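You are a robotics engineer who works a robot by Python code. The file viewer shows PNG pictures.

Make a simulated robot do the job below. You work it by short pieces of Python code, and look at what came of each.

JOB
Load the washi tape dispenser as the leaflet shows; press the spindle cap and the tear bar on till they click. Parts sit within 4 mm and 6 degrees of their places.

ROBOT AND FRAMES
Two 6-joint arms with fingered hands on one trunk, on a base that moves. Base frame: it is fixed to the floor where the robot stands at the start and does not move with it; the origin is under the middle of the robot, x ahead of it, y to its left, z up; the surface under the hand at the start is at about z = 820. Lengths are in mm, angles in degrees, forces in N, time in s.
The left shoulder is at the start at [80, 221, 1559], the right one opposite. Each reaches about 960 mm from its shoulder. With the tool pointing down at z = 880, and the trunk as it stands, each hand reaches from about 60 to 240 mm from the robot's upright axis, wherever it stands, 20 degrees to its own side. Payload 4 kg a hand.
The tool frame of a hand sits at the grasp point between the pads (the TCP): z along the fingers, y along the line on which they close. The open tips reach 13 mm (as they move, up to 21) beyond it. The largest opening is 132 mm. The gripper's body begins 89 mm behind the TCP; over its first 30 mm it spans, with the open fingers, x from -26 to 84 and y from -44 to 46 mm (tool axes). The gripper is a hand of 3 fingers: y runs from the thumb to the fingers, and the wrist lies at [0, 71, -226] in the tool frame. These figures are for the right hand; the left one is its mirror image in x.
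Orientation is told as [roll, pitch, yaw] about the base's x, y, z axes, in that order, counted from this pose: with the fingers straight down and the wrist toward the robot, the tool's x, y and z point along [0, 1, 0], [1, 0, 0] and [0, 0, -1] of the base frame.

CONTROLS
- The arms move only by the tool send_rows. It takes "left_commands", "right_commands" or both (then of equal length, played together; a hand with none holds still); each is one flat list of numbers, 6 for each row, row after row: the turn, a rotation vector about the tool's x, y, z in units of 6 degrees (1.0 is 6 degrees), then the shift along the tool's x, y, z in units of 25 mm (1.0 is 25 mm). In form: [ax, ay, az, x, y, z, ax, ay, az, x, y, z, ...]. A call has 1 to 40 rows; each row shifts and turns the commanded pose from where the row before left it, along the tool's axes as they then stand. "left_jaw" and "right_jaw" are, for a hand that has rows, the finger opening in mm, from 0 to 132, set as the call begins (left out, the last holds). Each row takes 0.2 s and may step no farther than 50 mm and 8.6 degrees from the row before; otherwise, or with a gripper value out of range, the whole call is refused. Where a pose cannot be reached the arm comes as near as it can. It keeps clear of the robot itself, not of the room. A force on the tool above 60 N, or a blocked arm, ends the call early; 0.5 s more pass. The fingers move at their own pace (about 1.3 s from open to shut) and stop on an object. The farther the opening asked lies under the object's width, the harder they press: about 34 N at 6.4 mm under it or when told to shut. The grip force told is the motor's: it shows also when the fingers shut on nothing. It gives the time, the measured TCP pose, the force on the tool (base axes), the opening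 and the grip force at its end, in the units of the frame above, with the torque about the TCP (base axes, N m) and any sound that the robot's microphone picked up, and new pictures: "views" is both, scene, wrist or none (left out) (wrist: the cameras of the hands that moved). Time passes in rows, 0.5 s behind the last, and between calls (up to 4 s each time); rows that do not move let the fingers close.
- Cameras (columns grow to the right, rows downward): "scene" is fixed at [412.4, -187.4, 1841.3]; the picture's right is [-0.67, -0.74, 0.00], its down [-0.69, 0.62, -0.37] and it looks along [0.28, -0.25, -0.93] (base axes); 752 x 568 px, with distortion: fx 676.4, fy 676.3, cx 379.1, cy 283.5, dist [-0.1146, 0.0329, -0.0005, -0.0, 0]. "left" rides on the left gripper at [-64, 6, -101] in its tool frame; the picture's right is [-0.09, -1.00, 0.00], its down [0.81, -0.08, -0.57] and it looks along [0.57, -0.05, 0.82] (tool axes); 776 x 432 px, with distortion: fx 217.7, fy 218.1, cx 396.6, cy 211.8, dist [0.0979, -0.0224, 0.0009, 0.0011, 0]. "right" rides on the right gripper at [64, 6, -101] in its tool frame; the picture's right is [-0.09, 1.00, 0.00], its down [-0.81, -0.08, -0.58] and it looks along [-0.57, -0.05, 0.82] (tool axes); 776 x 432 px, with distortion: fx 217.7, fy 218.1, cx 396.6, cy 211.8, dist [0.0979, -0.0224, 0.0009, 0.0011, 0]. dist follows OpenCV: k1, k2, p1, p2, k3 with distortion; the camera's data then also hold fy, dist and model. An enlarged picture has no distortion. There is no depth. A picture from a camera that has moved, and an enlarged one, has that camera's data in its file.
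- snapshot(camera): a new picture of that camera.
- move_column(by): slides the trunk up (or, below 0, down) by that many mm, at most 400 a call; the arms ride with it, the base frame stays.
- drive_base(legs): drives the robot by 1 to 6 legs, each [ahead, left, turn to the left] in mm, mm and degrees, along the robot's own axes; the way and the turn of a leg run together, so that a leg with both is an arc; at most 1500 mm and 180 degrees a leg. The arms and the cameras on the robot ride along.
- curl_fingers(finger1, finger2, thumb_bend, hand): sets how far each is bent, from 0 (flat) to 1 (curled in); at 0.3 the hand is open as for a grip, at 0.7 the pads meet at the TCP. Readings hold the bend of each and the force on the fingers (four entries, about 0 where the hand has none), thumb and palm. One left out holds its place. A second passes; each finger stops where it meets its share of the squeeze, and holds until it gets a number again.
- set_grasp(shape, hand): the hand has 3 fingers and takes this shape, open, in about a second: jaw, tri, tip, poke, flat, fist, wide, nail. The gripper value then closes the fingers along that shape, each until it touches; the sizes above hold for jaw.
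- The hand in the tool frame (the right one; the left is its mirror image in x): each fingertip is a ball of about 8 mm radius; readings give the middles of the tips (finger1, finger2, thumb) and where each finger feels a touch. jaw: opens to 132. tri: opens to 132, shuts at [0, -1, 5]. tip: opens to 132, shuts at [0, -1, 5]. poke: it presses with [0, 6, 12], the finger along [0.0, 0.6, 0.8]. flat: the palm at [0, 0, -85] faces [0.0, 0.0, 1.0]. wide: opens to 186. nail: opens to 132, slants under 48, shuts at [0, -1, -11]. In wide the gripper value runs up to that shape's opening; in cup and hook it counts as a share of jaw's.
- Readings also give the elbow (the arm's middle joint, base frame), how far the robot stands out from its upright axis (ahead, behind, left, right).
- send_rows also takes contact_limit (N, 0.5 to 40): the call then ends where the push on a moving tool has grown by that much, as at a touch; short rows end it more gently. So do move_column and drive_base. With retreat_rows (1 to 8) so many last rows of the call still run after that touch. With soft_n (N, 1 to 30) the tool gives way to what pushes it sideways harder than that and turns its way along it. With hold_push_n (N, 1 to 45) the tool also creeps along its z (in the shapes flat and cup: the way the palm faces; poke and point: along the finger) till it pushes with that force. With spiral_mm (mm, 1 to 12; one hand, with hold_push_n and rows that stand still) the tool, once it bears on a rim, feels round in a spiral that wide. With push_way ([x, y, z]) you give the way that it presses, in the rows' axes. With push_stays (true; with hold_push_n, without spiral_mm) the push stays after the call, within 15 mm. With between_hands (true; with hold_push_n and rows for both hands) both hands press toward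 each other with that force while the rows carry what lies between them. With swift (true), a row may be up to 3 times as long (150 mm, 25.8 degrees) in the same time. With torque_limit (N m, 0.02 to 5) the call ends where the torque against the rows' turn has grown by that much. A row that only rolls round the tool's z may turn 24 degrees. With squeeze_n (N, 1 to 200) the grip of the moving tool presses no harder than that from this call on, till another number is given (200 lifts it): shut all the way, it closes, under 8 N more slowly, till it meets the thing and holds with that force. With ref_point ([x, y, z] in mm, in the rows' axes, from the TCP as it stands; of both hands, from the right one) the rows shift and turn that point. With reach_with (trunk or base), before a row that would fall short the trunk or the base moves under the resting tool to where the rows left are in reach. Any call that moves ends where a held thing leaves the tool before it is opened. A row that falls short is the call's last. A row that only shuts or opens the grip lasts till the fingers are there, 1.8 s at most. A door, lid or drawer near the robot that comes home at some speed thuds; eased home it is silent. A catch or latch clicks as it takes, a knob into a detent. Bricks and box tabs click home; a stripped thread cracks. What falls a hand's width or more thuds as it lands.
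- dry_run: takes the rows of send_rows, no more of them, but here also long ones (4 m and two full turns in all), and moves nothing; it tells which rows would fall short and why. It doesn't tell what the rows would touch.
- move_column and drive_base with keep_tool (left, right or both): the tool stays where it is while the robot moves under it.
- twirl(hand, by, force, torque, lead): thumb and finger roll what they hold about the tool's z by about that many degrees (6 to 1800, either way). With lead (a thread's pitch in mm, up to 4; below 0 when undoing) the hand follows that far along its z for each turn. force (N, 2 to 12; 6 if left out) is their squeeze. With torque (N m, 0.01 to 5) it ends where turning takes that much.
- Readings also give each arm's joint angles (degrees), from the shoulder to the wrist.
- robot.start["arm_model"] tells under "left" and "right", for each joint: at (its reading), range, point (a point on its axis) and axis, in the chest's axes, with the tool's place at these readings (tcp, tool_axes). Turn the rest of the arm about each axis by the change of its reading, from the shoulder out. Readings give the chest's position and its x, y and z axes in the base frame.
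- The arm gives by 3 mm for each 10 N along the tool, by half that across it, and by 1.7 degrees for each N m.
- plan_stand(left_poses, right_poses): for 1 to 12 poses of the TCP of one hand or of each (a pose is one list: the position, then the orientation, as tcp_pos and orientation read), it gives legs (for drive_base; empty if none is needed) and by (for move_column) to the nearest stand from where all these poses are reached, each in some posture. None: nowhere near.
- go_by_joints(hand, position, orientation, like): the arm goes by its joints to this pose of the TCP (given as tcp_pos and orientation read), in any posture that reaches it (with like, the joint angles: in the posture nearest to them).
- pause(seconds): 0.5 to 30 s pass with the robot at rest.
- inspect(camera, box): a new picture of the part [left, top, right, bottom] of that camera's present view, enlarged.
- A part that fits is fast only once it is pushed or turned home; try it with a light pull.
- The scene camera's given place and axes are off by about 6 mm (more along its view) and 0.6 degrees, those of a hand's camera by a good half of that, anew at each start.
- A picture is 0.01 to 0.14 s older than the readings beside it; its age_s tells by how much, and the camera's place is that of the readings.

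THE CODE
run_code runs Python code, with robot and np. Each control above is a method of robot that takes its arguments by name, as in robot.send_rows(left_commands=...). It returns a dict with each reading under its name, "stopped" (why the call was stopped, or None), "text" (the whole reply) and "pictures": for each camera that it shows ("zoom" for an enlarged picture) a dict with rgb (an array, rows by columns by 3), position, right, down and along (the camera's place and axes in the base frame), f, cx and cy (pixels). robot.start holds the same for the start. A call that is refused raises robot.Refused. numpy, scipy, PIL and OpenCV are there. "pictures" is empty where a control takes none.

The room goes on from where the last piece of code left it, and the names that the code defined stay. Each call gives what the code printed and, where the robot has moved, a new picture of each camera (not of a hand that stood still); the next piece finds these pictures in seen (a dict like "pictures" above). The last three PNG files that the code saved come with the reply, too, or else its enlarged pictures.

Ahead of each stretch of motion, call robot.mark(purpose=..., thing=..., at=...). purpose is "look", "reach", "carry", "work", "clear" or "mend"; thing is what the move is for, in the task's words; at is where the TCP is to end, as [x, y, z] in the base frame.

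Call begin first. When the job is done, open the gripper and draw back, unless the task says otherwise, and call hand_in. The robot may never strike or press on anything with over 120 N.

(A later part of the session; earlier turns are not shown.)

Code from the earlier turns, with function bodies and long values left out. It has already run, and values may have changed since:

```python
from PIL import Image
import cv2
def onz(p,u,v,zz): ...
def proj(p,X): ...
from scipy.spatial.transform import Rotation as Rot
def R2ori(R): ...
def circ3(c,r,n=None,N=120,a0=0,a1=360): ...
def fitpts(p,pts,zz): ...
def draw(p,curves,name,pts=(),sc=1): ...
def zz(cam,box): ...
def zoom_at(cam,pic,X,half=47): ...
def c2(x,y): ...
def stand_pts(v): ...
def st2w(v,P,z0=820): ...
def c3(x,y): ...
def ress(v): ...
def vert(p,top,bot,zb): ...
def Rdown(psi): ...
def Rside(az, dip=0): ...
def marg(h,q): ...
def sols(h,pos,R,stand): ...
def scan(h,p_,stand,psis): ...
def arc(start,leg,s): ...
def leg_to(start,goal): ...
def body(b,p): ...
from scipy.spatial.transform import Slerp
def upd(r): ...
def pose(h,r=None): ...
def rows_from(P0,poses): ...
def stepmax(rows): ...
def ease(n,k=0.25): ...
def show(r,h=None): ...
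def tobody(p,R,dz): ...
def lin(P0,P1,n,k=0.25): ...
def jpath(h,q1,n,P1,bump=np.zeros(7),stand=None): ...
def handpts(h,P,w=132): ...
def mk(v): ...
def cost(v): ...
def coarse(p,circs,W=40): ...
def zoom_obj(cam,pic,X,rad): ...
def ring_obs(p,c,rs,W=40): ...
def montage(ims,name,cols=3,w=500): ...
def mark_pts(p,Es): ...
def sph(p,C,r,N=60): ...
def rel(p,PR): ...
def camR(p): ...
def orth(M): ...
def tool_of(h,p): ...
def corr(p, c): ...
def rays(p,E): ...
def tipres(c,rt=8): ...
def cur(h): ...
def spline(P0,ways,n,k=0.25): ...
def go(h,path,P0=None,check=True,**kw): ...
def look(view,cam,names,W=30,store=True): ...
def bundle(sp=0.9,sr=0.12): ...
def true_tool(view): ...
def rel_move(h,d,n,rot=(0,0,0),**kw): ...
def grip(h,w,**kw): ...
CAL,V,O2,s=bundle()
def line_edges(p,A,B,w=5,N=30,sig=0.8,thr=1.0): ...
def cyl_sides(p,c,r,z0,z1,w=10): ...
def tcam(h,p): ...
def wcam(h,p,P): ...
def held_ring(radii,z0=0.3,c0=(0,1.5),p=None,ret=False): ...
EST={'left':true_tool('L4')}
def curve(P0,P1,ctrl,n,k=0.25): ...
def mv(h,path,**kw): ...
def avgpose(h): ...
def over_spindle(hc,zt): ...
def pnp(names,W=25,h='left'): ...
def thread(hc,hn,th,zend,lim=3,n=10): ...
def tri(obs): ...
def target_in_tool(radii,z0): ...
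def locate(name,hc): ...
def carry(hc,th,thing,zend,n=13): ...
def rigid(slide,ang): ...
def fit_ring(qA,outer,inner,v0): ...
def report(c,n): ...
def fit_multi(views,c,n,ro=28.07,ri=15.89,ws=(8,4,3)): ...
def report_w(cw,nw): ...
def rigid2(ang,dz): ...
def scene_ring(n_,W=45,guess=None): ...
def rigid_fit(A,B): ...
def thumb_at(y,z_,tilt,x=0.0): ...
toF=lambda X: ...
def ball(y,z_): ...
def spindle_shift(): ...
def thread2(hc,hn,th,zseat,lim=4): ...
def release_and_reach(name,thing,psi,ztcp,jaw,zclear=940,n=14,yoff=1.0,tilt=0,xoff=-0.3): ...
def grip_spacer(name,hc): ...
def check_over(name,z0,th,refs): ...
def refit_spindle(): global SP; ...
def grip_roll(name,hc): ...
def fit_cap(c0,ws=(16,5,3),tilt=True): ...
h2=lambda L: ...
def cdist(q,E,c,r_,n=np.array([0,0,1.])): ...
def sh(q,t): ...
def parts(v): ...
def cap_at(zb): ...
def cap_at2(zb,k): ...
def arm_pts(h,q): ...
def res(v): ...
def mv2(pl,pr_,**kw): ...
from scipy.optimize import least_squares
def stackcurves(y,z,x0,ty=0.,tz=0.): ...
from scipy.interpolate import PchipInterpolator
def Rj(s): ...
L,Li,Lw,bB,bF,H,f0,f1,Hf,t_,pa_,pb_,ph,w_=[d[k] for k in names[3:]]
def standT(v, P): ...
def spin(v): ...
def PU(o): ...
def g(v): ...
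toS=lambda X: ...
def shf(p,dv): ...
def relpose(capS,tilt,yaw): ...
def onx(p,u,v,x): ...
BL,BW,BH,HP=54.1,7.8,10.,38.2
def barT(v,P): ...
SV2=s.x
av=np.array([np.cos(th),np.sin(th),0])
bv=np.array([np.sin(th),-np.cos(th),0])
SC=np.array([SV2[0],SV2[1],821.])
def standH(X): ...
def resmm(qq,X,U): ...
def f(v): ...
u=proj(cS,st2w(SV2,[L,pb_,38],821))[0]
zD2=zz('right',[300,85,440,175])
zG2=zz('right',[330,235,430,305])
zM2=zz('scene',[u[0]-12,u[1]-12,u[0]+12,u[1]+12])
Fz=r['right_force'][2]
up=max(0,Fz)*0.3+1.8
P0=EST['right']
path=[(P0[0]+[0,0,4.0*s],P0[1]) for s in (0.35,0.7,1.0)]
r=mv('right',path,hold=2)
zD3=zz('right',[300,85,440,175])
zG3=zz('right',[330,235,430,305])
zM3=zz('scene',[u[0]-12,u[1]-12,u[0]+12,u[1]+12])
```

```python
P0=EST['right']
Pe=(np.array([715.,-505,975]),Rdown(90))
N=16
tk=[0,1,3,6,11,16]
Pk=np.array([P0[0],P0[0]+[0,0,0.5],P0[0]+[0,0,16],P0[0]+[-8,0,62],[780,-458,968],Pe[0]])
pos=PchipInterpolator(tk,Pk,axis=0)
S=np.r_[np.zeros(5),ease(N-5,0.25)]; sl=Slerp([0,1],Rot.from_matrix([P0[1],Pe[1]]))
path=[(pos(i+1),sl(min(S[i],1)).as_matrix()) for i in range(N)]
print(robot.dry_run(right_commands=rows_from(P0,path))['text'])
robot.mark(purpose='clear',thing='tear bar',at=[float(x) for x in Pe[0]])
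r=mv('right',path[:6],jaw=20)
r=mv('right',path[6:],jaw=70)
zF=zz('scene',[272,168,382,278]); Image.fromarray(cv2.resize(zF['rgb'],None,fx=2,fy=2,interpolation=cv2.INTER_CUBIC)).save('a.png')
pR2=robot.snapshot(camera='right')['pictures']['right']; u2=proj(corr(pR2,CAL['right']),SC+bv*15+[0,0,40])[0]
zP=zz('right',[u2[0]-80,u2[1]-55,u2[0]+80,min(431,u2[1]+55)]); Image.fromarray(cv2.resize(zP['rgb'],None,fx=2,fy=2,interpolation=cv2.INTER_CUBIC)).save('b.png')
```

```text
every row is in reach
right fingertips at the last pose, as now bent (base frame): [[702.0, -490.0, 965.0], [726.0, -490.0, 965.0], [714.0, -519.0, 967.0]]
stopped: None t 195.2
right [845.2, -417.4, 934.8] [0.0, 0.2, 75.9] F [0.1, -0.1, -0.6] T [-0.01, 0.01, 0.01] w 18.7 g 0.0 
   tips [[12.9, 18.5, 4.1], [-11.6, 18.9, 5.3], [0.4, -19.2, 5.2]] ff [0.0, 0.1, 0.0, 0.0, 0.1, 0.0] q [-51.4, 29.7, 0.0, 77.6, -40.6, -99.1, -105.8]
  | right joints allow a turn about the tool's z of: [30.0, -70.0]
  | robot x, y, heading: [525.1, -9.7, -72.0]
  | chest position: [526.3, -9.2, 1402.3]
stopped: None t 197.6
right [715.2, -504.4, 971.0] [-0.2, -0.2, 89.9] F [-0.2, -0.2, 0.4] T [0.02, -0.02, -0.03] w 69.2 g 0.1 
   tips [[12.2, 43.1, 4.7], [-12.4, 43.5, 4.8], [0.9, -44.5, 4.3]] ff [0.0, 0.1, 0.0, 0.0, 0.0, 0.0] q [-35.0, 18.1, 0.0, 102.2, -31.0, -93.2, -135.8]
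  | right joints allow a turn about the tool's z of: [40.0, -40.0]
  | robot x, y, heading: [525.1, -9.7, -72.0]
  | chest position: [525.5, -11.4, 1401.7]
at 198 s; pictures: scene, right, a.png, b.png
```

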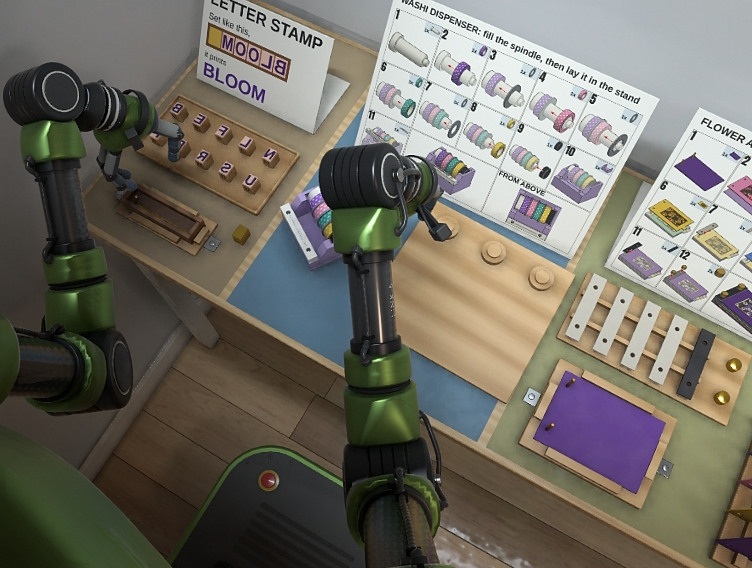

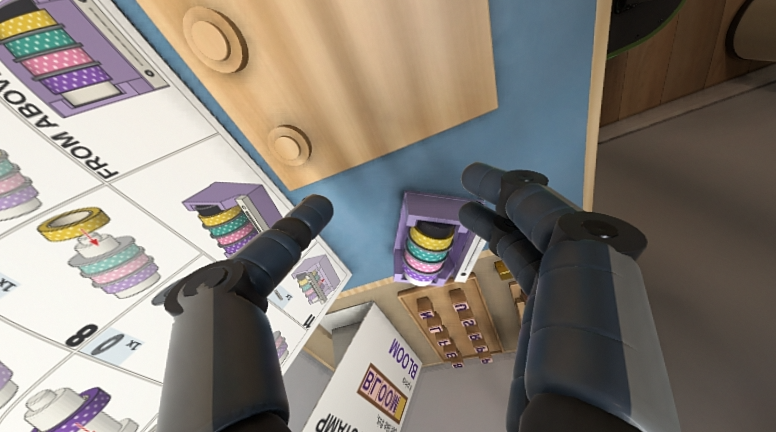

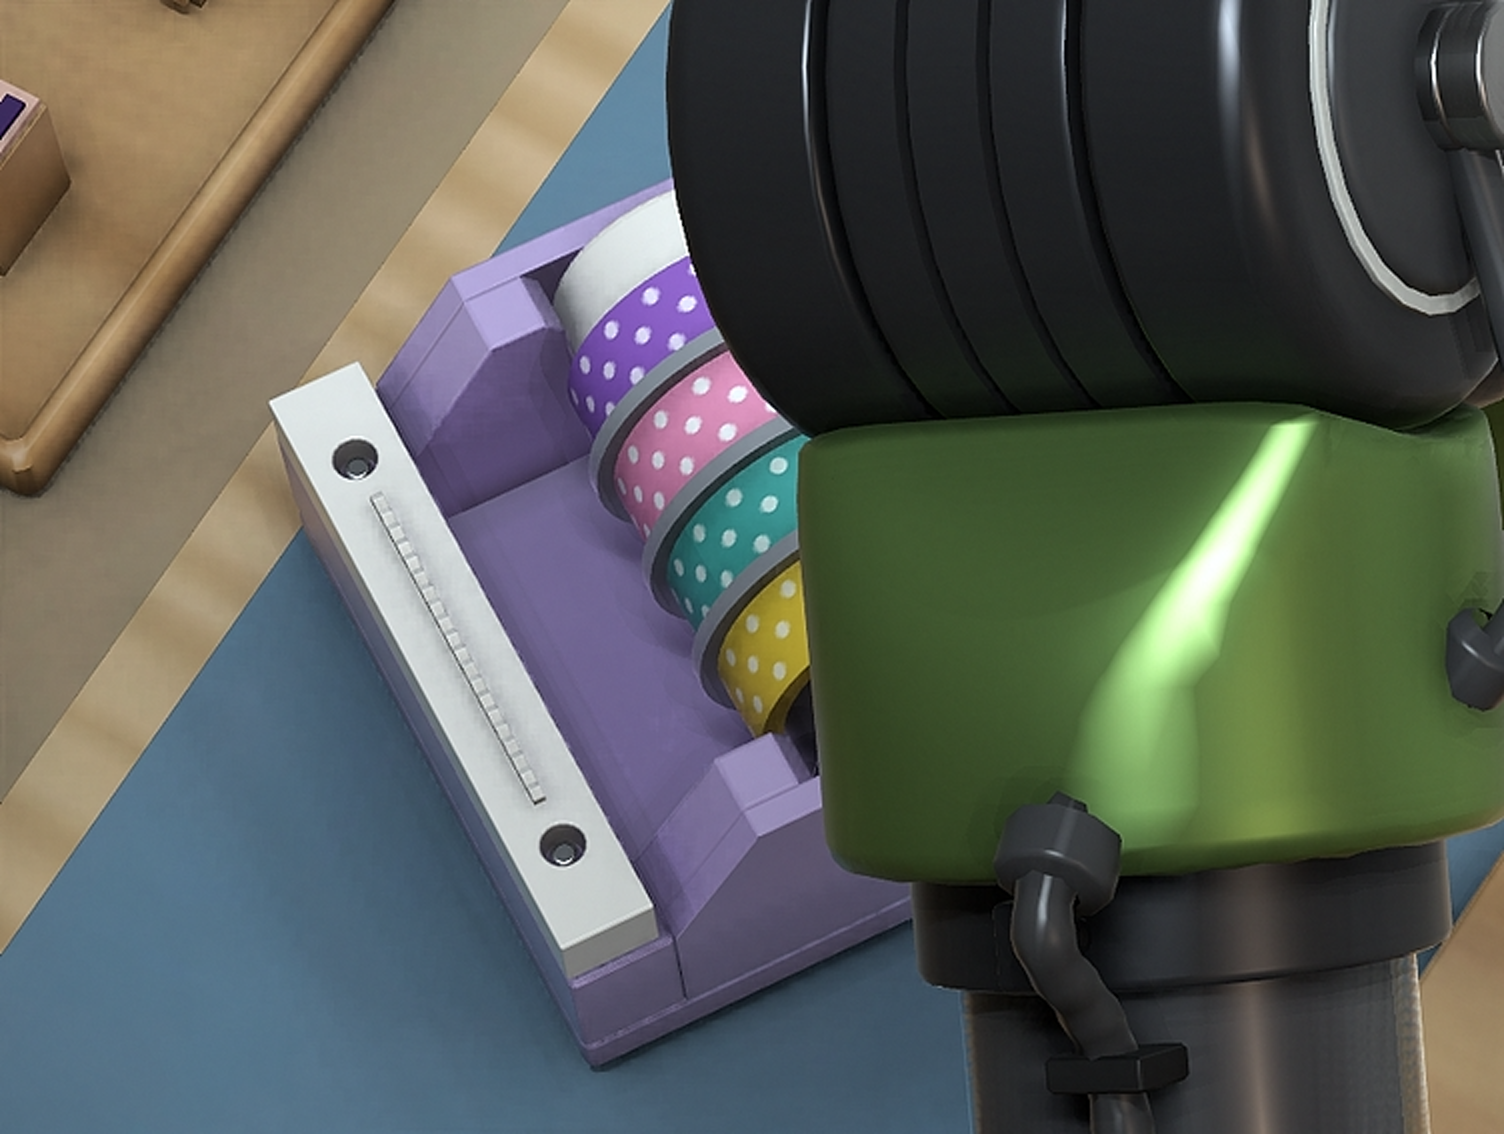

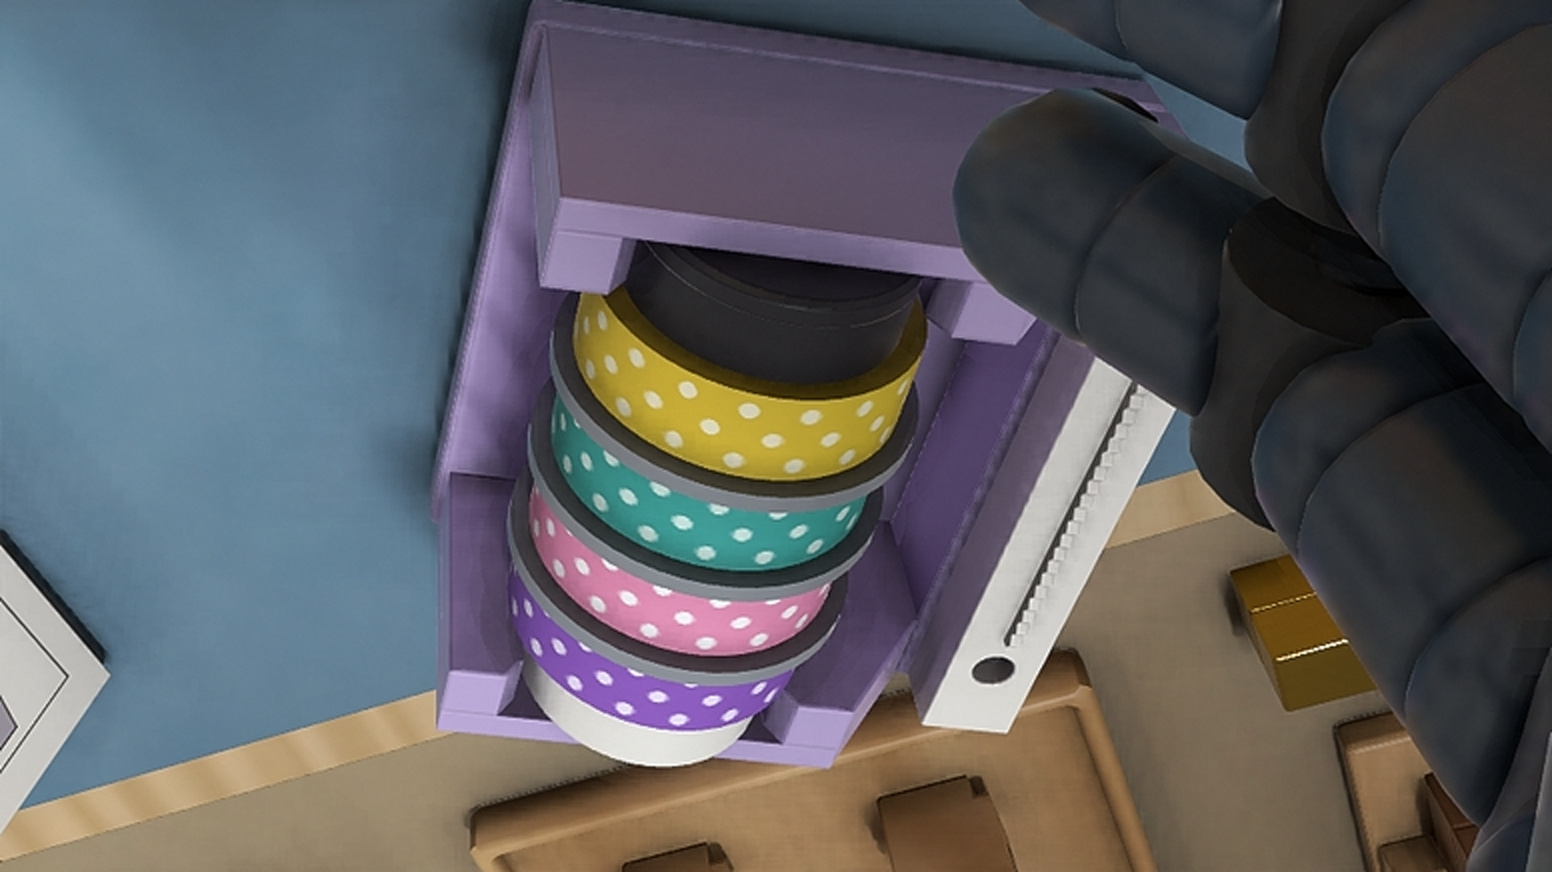

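```python
cF=corr(zF,CAL['scene'])
oF=[((L,bF,H),(757,836)),((-L,bF,H),(452,277)),((L,f1,Hf),(576,988)),((Li,bF,H),(717,759)),((-Li,bF,H),(490,349)),((pa_,pb_,Hf+ph),(564,854)),((-pa_,pb_,Hf+ph),(358,468))]
PF,UF=PU(oF); s=least_squares(lambda v:(proj(cF,st2w(v,PF,821))-UF).ravel(),SV2); print('stand',s.x,np.round(s.fun,1)); SV3=s.x
for nm,(uu,vv) in (('far hole',(355,459)),('near hole',(563,845))):
    X=onz(cF,*h2([(uu,vv)])[0],821+45)-np.array([SV3[0],SV3[1],821]); print(nm,round(X@av,1),round(X@bv,1),'pins at',round(pa_,1),round(pb_,1))
cP=corr(zP,CAL['right'])
oP=[((L,bB,H),(561,197)),((Li,bB,H),(541,288)),((Li,bF,H),(1016,344)),((-Li,bB,H),(448,669)),((-L,bB,H),(438,729)),((-L,bF,H),(831,766)),((-Li,bF,H),(853,711))]
PP,UP=PU(oP); s=least_squares(lambda dv:(proj(shf(cP,dv),st2w(SV3,PP,821))-UP).ravel(),np.zeros(3)); cP=shf(cP,s.x); print(s.x,np.round(s.fun,1))
draw(cP,[circ3(st2w(SV3,[a,0,43],821)[0],21,av) for a in (-48.5,48.5)]+[st2w(SV3,[(-BL,pb_+sg*BW,45)],821) for sg in (1,-1)],'a.png',sc=2)
```

```text
stand [ 847.32 -477.35  166.01] [ 0.6 -0.1 -0.2  0.7 -0.6 -0.8 -0.3  0.5  0.5  0.5  0.3 -0.6 -0.3 -0.1]
far hole -38.4 60.5 pins at 38.2 60.6
near hole 38.1 60.5 pins at 38.2 60.6
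[-0.51  0.44 -4.66] [-2.   2.  -1.6 -0.8  0.3 -0.4  1.5  0.8  0.2 -1.   0.8 -0.6  1.6 -0.2]
at 198 s; pictures: a.png
```

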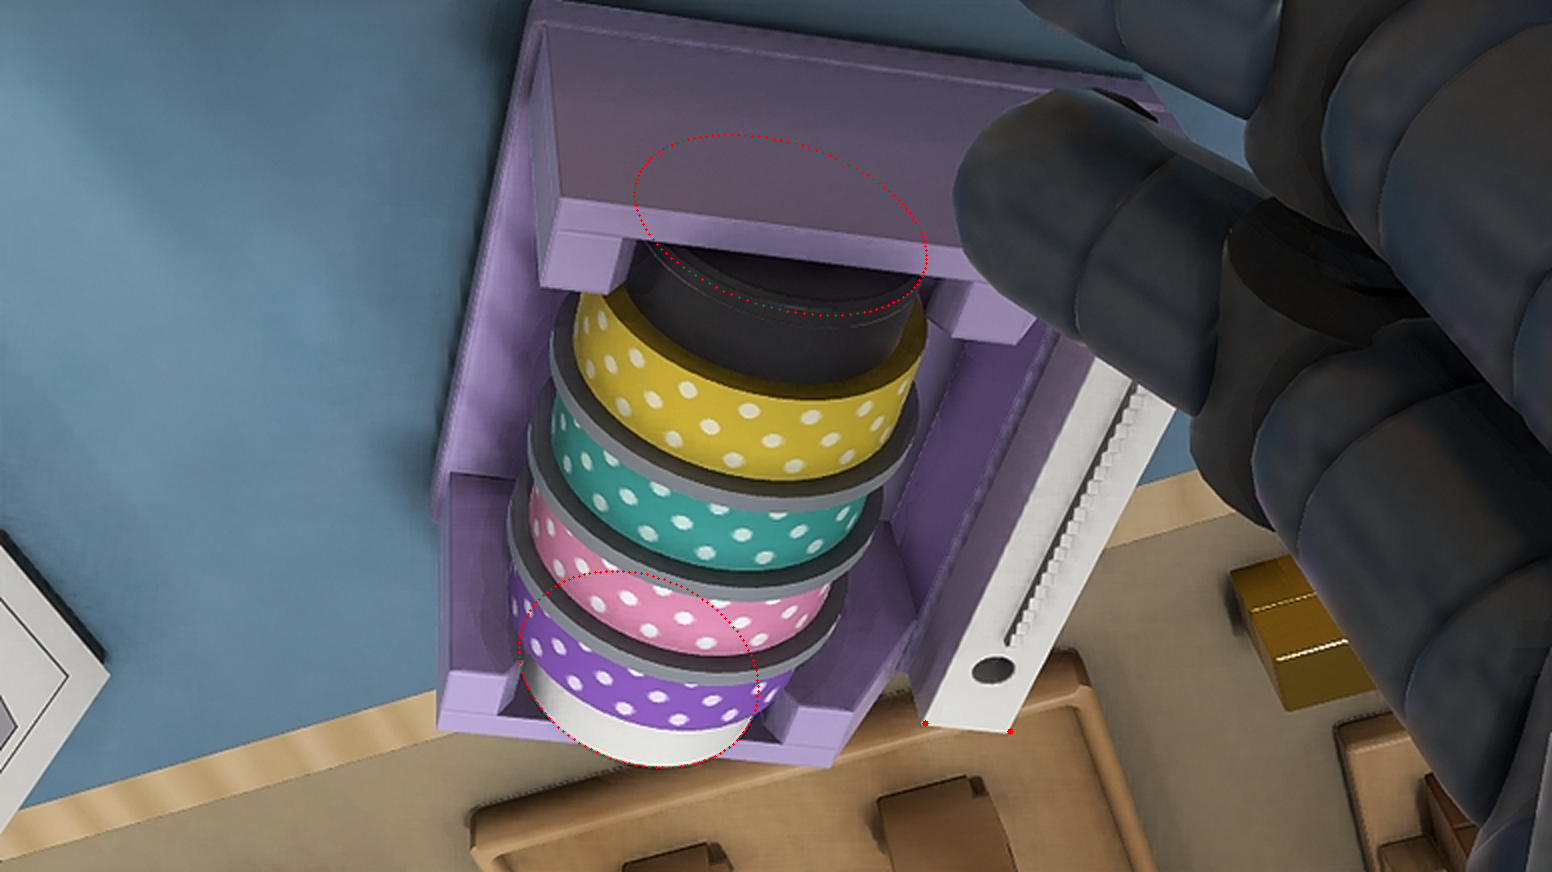

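Request:
hand_in()

```text
Handed in.
```

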